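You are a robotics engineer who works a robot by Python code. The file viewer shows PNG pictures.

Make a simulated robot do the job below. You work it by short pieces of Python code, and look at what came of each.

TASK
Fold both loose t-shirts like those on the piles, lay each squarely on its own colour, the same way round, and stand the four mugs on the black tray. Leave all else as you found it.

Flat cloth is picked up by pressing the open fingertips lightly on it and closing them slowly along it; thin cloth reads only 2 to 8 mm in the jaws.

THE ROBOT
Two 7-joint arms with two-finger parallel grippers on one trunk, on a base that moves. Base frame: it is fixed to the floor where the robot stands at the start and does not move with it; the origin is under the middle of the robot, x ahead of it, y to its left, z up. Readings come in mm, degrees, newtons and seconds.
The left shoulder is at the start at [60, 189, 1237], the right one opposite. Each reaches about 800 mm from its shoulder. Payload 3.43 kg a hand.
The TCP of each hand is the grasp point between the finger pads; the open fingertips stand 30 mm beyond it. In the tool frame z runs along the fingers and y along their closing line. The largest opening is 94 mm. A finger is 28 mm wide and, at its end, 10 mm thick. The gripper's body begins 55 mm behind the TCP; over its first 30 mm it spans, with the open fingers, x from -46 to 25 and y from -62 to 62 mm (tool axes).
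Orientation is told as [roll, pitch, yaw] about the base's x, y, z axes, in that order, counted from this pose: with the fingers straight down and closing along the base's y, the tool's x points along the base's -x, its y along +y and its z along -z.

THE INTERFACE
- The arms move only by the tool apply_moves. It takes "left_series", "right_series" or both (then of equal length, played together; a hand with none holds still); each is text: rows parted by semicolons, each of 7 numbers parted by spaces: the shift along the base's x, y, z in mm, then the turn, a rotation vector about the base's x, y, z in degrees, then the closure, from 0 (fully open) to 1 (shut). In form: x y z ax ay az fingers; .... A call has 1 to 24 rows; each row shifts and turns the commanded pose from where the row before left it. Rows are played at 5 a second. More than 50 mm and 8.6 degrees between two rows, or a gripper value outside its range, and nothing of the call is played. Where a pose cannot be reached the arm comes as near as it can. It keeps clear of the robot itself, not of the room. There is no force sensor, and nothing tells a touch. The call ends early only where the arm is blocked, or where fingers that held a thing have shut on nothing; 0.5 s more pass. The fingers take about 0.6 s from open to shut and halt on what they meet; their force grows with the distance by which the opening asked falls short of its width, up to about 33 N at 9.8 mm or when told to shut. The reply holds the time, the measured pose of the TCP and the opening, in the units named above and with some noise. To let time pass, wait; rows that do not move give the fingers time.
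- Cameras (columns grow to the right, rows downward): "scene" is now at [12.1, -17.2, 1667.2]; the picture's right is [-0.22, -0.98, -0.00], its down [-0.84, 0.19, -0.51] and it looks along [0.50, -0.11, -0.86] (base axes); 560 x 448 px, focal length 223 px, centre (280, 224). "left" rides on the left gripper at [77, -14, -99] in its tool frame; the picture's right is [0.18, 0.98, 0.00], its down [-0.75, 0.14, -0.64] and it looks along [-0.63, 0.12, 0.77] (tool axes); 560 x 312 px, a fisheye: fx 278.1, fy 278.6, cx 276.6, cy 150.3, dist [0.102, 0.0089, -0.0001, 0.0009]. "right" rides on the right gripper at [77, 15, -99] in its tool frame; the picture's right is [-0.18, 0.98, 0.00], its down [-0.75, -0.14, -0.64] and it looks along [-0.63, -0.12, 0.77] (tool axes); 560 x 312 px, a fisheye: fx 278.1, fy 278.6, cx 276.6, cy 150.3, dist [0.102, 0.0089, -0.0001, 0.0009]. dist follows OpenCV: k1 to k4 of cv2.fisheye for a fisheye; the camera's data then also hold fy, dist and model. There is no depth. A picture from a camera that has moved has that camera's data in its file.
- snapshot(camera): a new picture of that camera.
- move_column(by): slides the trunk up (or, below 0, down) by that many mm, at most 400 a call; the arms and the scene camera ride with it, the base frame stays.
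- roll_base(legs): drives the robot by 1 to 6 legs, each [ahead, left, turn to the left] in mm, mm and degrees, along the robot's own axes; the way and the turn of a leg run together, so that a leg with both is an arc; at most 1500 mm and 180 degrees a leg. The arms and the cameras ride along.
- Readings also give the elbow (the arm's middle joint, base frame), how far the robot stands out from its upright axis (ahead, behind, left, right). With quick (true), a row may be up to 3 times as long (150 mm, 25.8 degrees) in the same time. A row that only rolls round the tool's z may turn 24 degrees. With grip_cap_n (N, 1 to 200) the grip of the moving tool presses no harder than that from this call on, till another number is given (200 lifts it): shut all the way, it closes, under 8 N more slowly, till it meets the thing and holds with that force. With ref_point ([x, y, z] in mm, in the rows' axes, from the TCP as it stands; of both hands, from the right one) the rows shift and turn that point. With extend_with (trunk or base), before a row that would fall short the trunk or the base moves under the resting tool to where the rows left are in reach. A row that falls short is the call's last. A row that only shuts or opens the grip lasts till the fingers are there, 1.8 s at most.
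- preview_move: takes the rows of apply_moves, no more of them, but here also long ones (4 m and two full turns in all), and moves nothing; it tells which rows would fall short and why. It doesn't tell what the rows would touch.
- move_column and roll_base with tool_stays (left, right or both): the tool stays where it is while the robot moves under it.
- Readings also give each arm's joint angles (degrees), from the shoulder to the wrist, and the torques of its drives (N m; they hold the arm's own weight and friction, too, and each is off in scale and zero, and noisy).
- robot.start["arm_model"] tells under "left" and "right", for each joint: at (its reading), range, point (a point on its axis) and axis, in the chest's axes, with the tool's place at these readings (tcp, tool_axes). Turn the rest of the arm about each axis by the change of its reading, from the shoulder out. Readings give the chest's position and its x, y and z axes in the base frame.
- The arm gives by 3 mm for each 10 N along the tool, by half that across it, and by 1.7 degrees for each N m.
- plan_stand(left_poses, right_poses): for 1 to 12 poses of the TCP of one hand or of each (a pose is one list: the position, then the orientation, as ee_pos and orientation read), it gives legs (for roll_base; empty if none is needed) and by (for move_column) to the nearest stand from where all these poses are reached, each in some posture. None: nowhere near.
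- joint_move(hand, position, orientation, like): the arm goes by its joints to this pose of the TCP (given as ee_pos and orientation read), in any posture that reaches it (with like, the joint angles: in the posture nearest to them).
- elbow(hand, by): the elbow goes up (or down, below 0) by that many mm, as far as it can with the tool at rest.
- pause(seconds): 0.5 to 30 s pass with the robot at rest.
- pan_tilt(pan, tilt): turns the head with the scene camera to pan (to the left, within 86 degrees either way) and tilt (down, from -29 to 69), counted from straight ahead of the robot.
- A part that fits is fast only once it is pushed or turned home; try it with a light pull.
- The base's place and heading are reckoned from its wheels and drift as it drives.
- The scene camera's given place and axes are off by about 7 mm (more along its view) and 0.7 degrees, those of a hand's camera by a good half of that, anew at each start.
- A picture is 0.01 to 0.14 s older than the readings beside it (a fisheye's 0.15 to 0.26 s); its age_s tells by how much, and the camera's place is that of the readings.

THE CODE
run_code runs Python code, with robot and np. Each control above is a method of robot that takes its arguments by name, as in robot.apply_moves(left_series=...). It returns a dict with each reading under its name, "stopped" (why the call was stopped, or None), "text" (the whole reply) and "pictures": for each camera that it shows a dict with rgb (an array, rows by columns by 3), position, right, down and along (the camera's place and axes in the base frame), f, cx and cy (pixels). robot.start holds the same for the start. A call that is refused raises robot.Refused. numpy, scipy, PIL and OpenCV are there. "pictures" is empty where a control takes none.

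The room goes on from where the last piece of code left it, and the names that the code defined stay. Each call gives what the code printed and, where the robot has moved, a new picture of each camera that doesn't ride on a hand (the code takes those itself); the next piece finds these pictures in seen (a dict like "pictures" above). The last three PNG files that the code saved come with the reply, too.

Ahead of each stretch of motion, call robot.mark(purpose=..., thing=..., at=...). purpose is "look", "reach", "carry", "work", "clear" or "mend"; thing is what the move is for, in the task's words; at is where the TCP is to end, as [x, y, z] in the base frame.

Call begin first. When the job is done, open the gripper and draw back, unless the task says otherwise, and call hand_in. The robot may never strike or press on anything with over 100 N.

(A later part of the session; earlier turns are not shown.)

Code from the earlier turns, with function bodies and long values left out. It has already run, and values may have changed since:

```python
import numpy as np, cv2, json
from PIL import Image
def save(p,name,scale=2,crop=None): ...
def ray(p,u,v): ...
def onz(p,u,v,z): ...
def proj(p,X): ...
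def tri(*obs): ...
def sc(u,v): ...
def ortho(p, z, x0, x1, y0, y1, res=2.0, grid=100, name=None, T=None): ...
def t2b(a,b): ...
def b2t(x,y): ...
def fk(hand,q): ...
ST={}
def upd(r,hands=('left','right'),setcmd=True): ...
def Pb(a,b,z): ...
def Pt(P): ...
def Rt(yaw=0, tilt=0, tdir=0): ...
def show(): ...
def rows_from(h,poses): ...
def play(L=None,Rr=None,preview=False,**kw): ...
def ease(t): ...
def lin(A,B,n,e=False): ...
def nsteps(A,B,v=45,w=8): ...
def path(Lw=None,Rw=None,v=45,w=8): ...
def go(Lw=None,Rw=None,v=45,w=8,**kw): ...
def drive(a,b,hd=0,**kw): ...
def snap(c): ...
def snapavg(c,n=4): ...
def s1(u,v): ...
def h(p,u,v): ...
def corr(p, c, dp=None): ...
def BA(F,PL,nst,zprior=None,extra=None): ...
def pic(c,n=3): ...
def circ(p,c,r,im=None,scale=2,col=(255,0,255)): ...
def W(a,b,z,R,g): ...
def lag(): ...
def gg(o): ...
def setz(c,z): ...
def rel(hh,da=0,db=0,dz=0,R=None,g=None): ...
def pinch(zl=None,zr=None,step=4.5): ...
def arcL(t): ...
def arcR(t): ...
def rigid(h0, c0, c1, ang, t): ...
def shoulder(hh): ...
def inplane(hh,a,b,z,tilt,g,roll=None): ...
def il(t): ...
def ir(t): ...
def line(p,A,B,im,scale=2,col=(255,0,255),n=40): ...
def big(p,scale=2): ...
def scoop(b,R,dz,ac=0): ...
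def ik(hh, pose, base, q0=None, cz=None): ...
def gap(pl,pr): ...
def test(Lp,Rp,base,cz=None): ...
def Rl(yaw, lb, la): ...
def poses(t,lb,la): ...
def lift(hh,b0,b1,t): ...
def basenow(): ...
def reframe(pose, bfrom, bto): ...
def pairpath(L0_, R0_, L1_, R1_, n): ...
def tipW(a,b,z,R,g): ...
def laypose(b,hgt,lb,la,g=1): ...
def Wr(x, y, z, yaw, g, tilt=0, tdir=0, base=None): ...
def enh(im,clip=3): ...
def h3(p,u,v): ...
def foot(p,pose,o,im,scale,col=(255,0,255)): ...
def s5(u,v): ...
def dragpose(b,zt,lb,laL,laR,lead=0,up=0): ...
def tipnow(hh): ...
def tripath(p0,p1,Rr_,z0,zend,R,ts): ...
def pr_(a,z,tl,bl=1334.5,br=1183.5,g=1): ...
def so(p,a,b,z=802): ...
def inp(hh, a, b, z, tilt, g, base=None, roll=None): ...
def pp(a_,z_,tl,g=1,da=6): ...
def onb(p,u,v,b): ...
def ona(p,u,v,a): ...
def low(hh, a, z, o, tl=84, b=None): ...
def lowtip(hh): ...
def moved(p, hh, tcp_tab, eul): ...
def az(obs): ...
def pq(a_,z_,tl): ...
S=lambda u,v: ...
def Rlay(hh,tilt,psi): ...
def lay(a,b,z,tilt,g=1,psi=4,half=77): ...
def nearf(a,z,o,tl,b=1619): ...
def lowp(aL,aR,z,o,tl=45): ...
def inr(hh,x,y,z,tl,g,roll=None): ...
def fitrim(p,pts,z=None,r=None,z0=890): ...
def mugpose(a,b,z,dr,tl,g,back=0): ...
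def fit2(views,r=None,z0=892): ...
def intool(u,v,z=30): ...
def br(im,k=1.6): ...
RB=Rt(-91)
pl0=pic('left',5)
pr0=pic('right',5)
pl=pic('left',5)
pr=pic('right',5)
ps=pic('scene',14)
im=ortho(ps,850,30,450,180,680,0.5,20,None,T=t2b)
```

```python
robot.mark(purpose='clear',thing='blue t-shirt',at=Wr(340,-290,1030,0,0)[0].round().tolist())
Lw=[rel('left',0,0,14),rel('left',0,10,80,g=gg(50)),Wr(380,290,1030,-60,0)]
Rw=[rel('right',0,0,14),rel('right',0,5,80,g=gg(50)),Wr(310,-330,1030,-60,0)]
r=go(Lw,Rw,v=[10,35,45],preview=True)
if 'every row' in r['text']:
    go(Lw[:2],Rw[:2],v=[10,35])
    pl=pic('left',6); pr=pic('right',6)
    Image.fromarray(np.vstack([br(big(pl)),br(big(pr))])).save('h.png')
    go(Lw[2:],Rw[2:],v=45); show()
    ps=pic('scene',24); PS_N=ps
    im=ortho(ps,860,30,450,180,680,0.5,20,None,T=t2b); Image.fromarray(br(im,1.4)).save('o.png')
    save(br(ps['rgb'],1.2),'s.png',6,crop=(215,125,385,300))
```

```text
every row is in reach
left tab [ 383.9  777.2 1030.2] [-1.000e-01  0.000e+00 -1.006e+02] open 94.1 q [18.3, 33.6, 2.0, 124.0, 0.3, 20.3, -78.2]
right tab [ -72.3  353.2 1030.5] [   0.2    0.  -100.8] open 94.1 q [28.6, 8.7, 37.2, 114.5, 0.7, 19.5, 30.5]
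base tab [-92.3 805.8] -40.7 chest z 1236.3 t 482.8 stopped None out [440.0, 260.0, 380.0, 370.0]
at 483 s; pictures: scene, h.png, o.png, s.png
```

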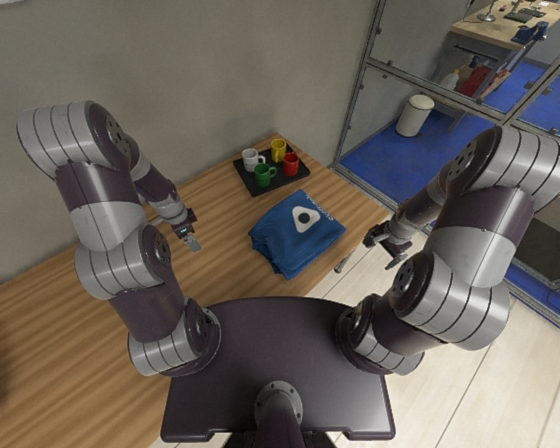

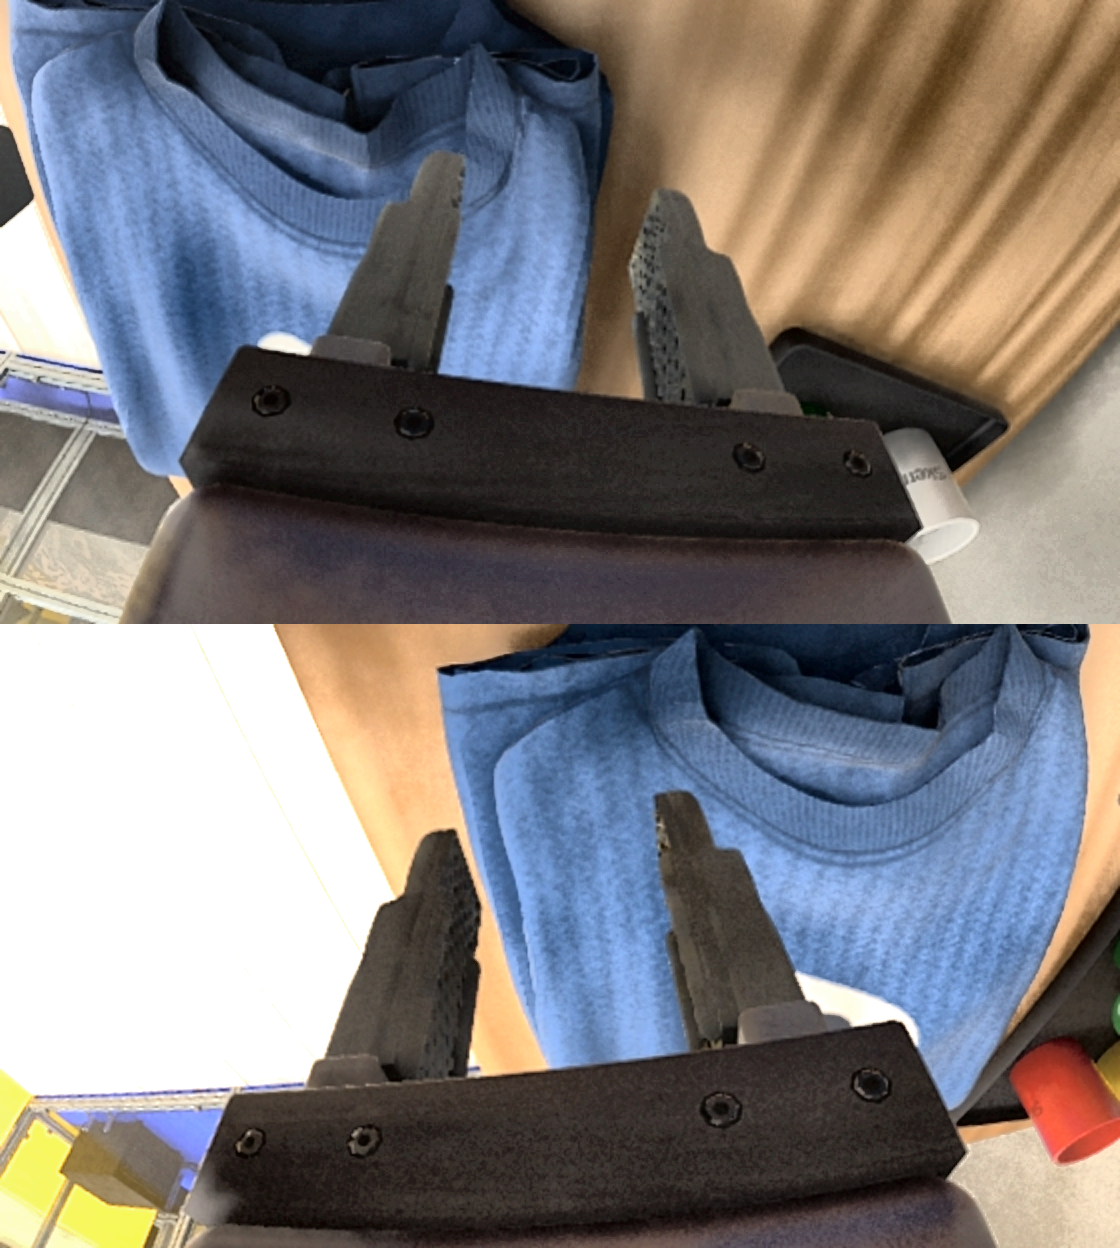

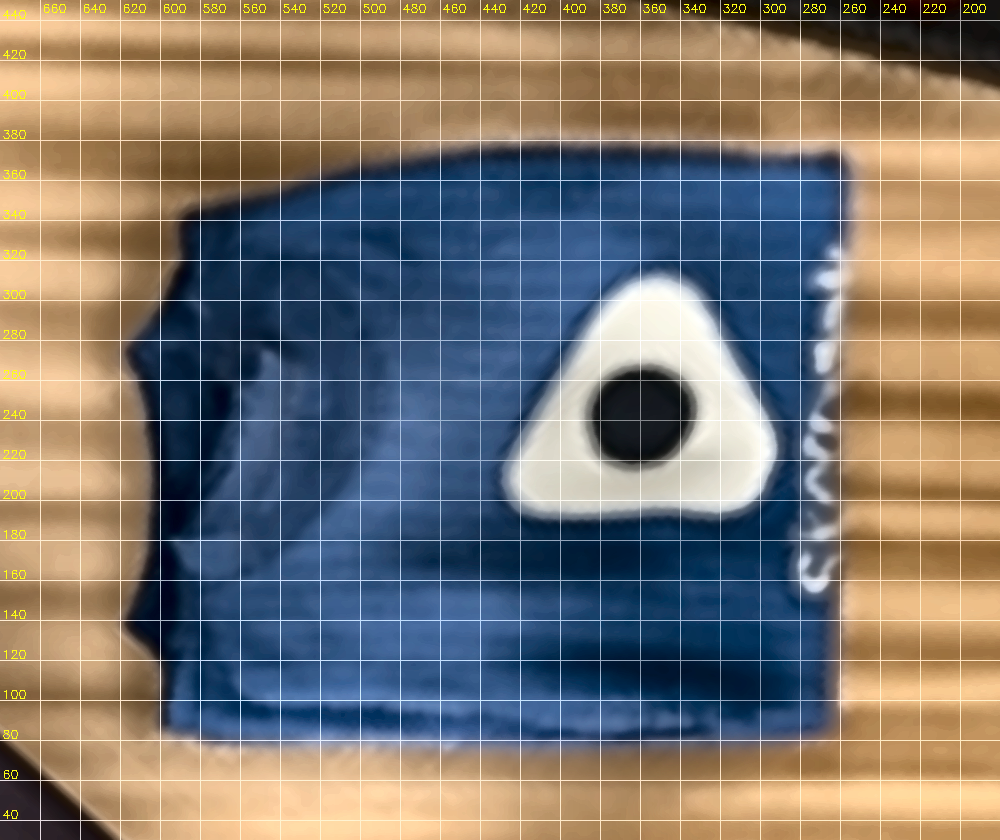

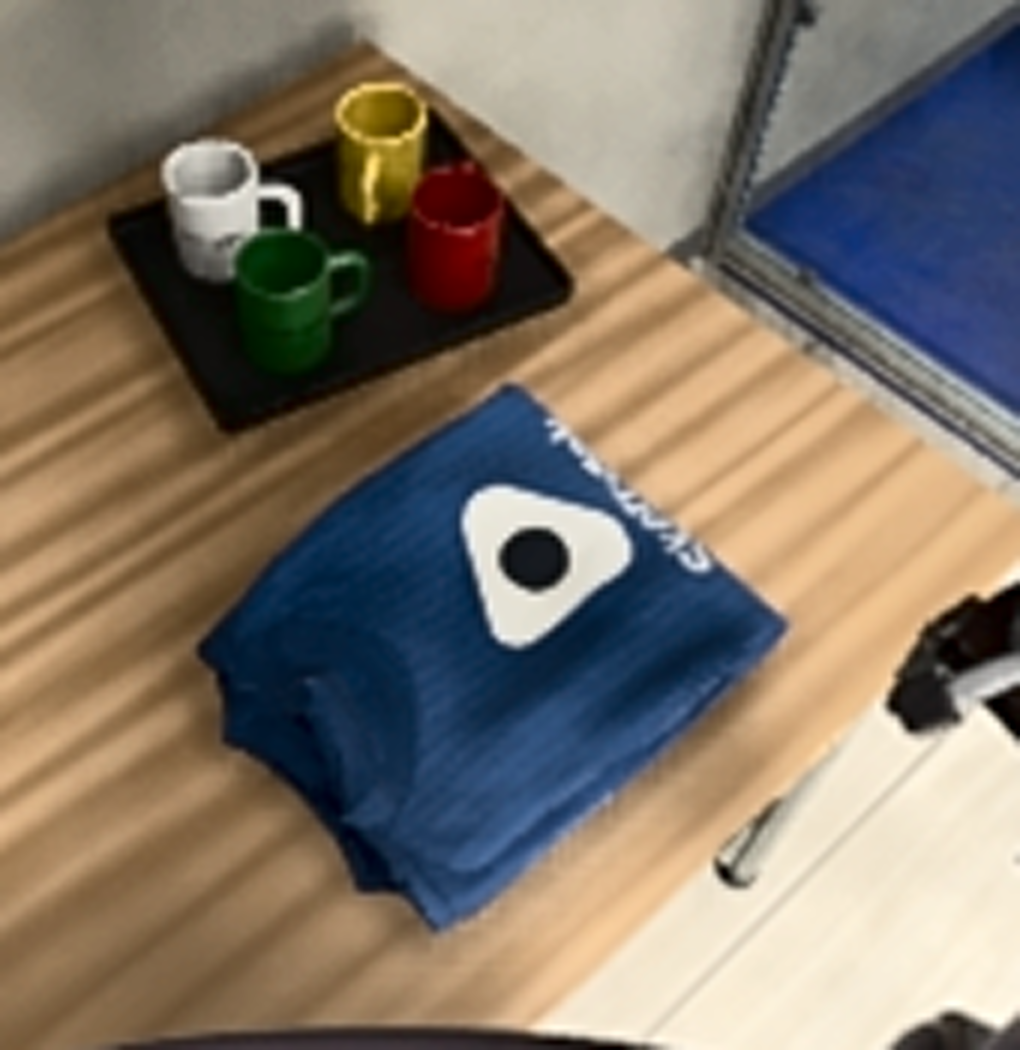

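```python
robot.mark(purpose='look',thing='orange t-shirt on its pile',at=list(np.round(ST['left_ee_pos'])))
r=robot.pan_tilt(pan=78,tilt=45); upd(r)
ps=pic('scene',12); save(ps,'s.png',2)
im=ortho(ps,865,300,660,1440,1760,0.5,20,None,T=t2b); Image.fromarray(enh(im,2)).save('o.png'); show()
```

```text
left tab [ 383.6  777.3 1030.3] [-1.000e-01 -1.000e-01 -1.006e+02] open 94.1 q [18.3, 33.6, 2.0, 124.1, 0.3, 20.3, -78.2]
right tab [ -72.4  353.4 1030.5] [   0.2    0.  -100.8] open 94.1 q [28.7, 8.6, 37.2, 114.5, 0.7, 19.4, 30.4]
base tab [-92.3 805.8] -40.7 chest z 1236.3 t 484.7 stopped None out [440.0, 260.0, 380.0, 370.0]
at 485 s; pictures: scene, s.png, o.png
```

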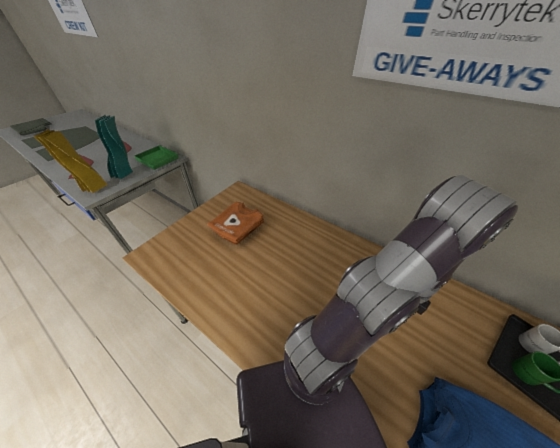

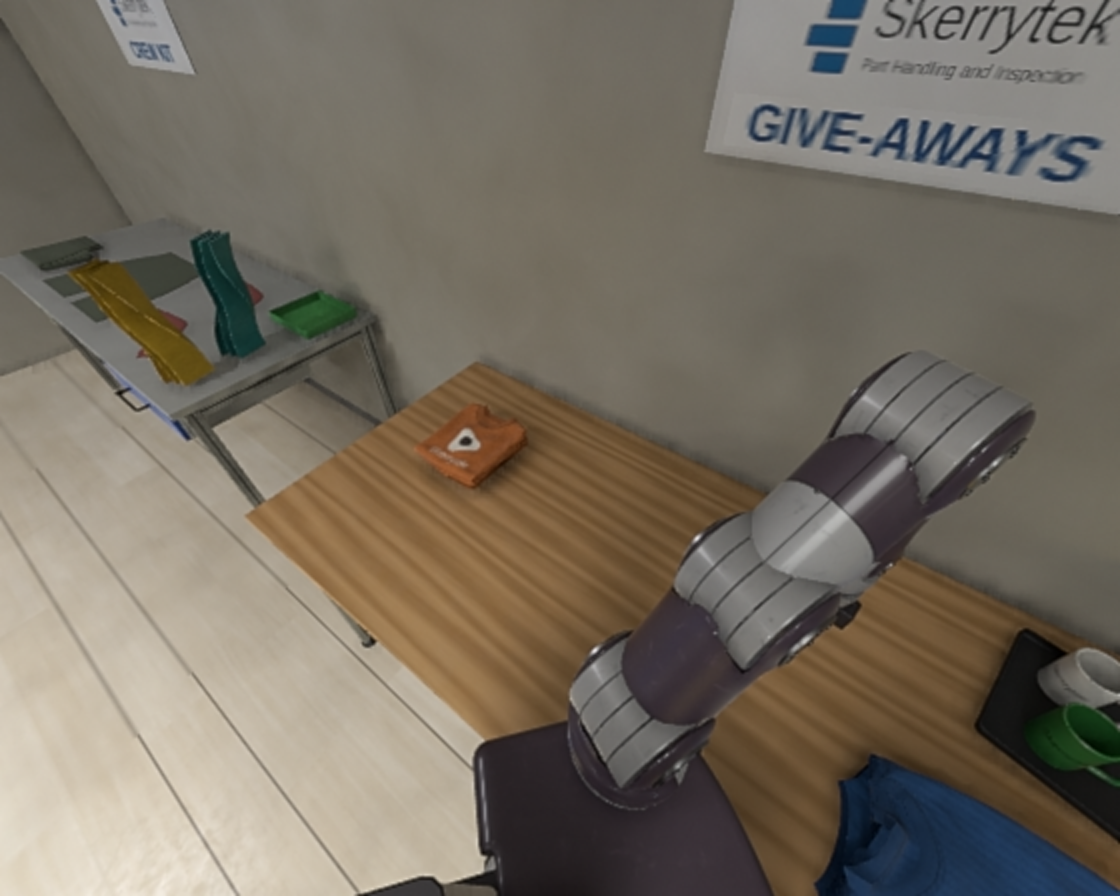

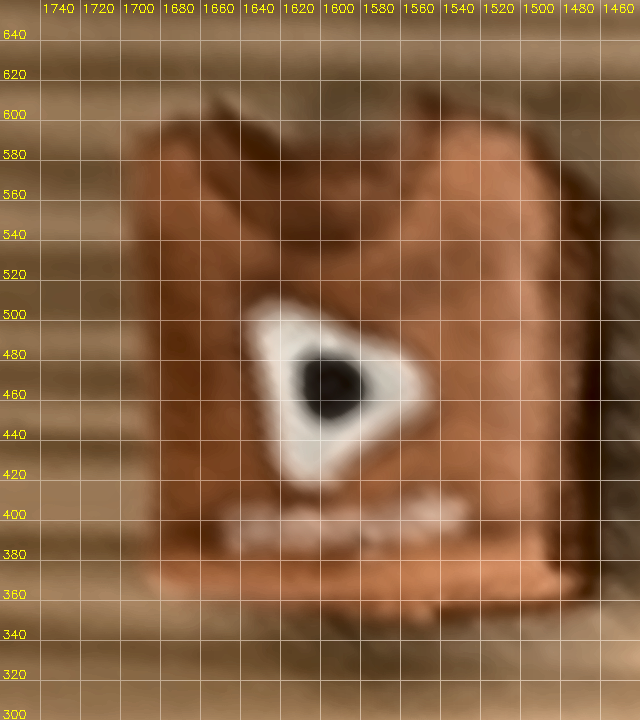

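Request:
hand_in()

```text
Handed in.
```

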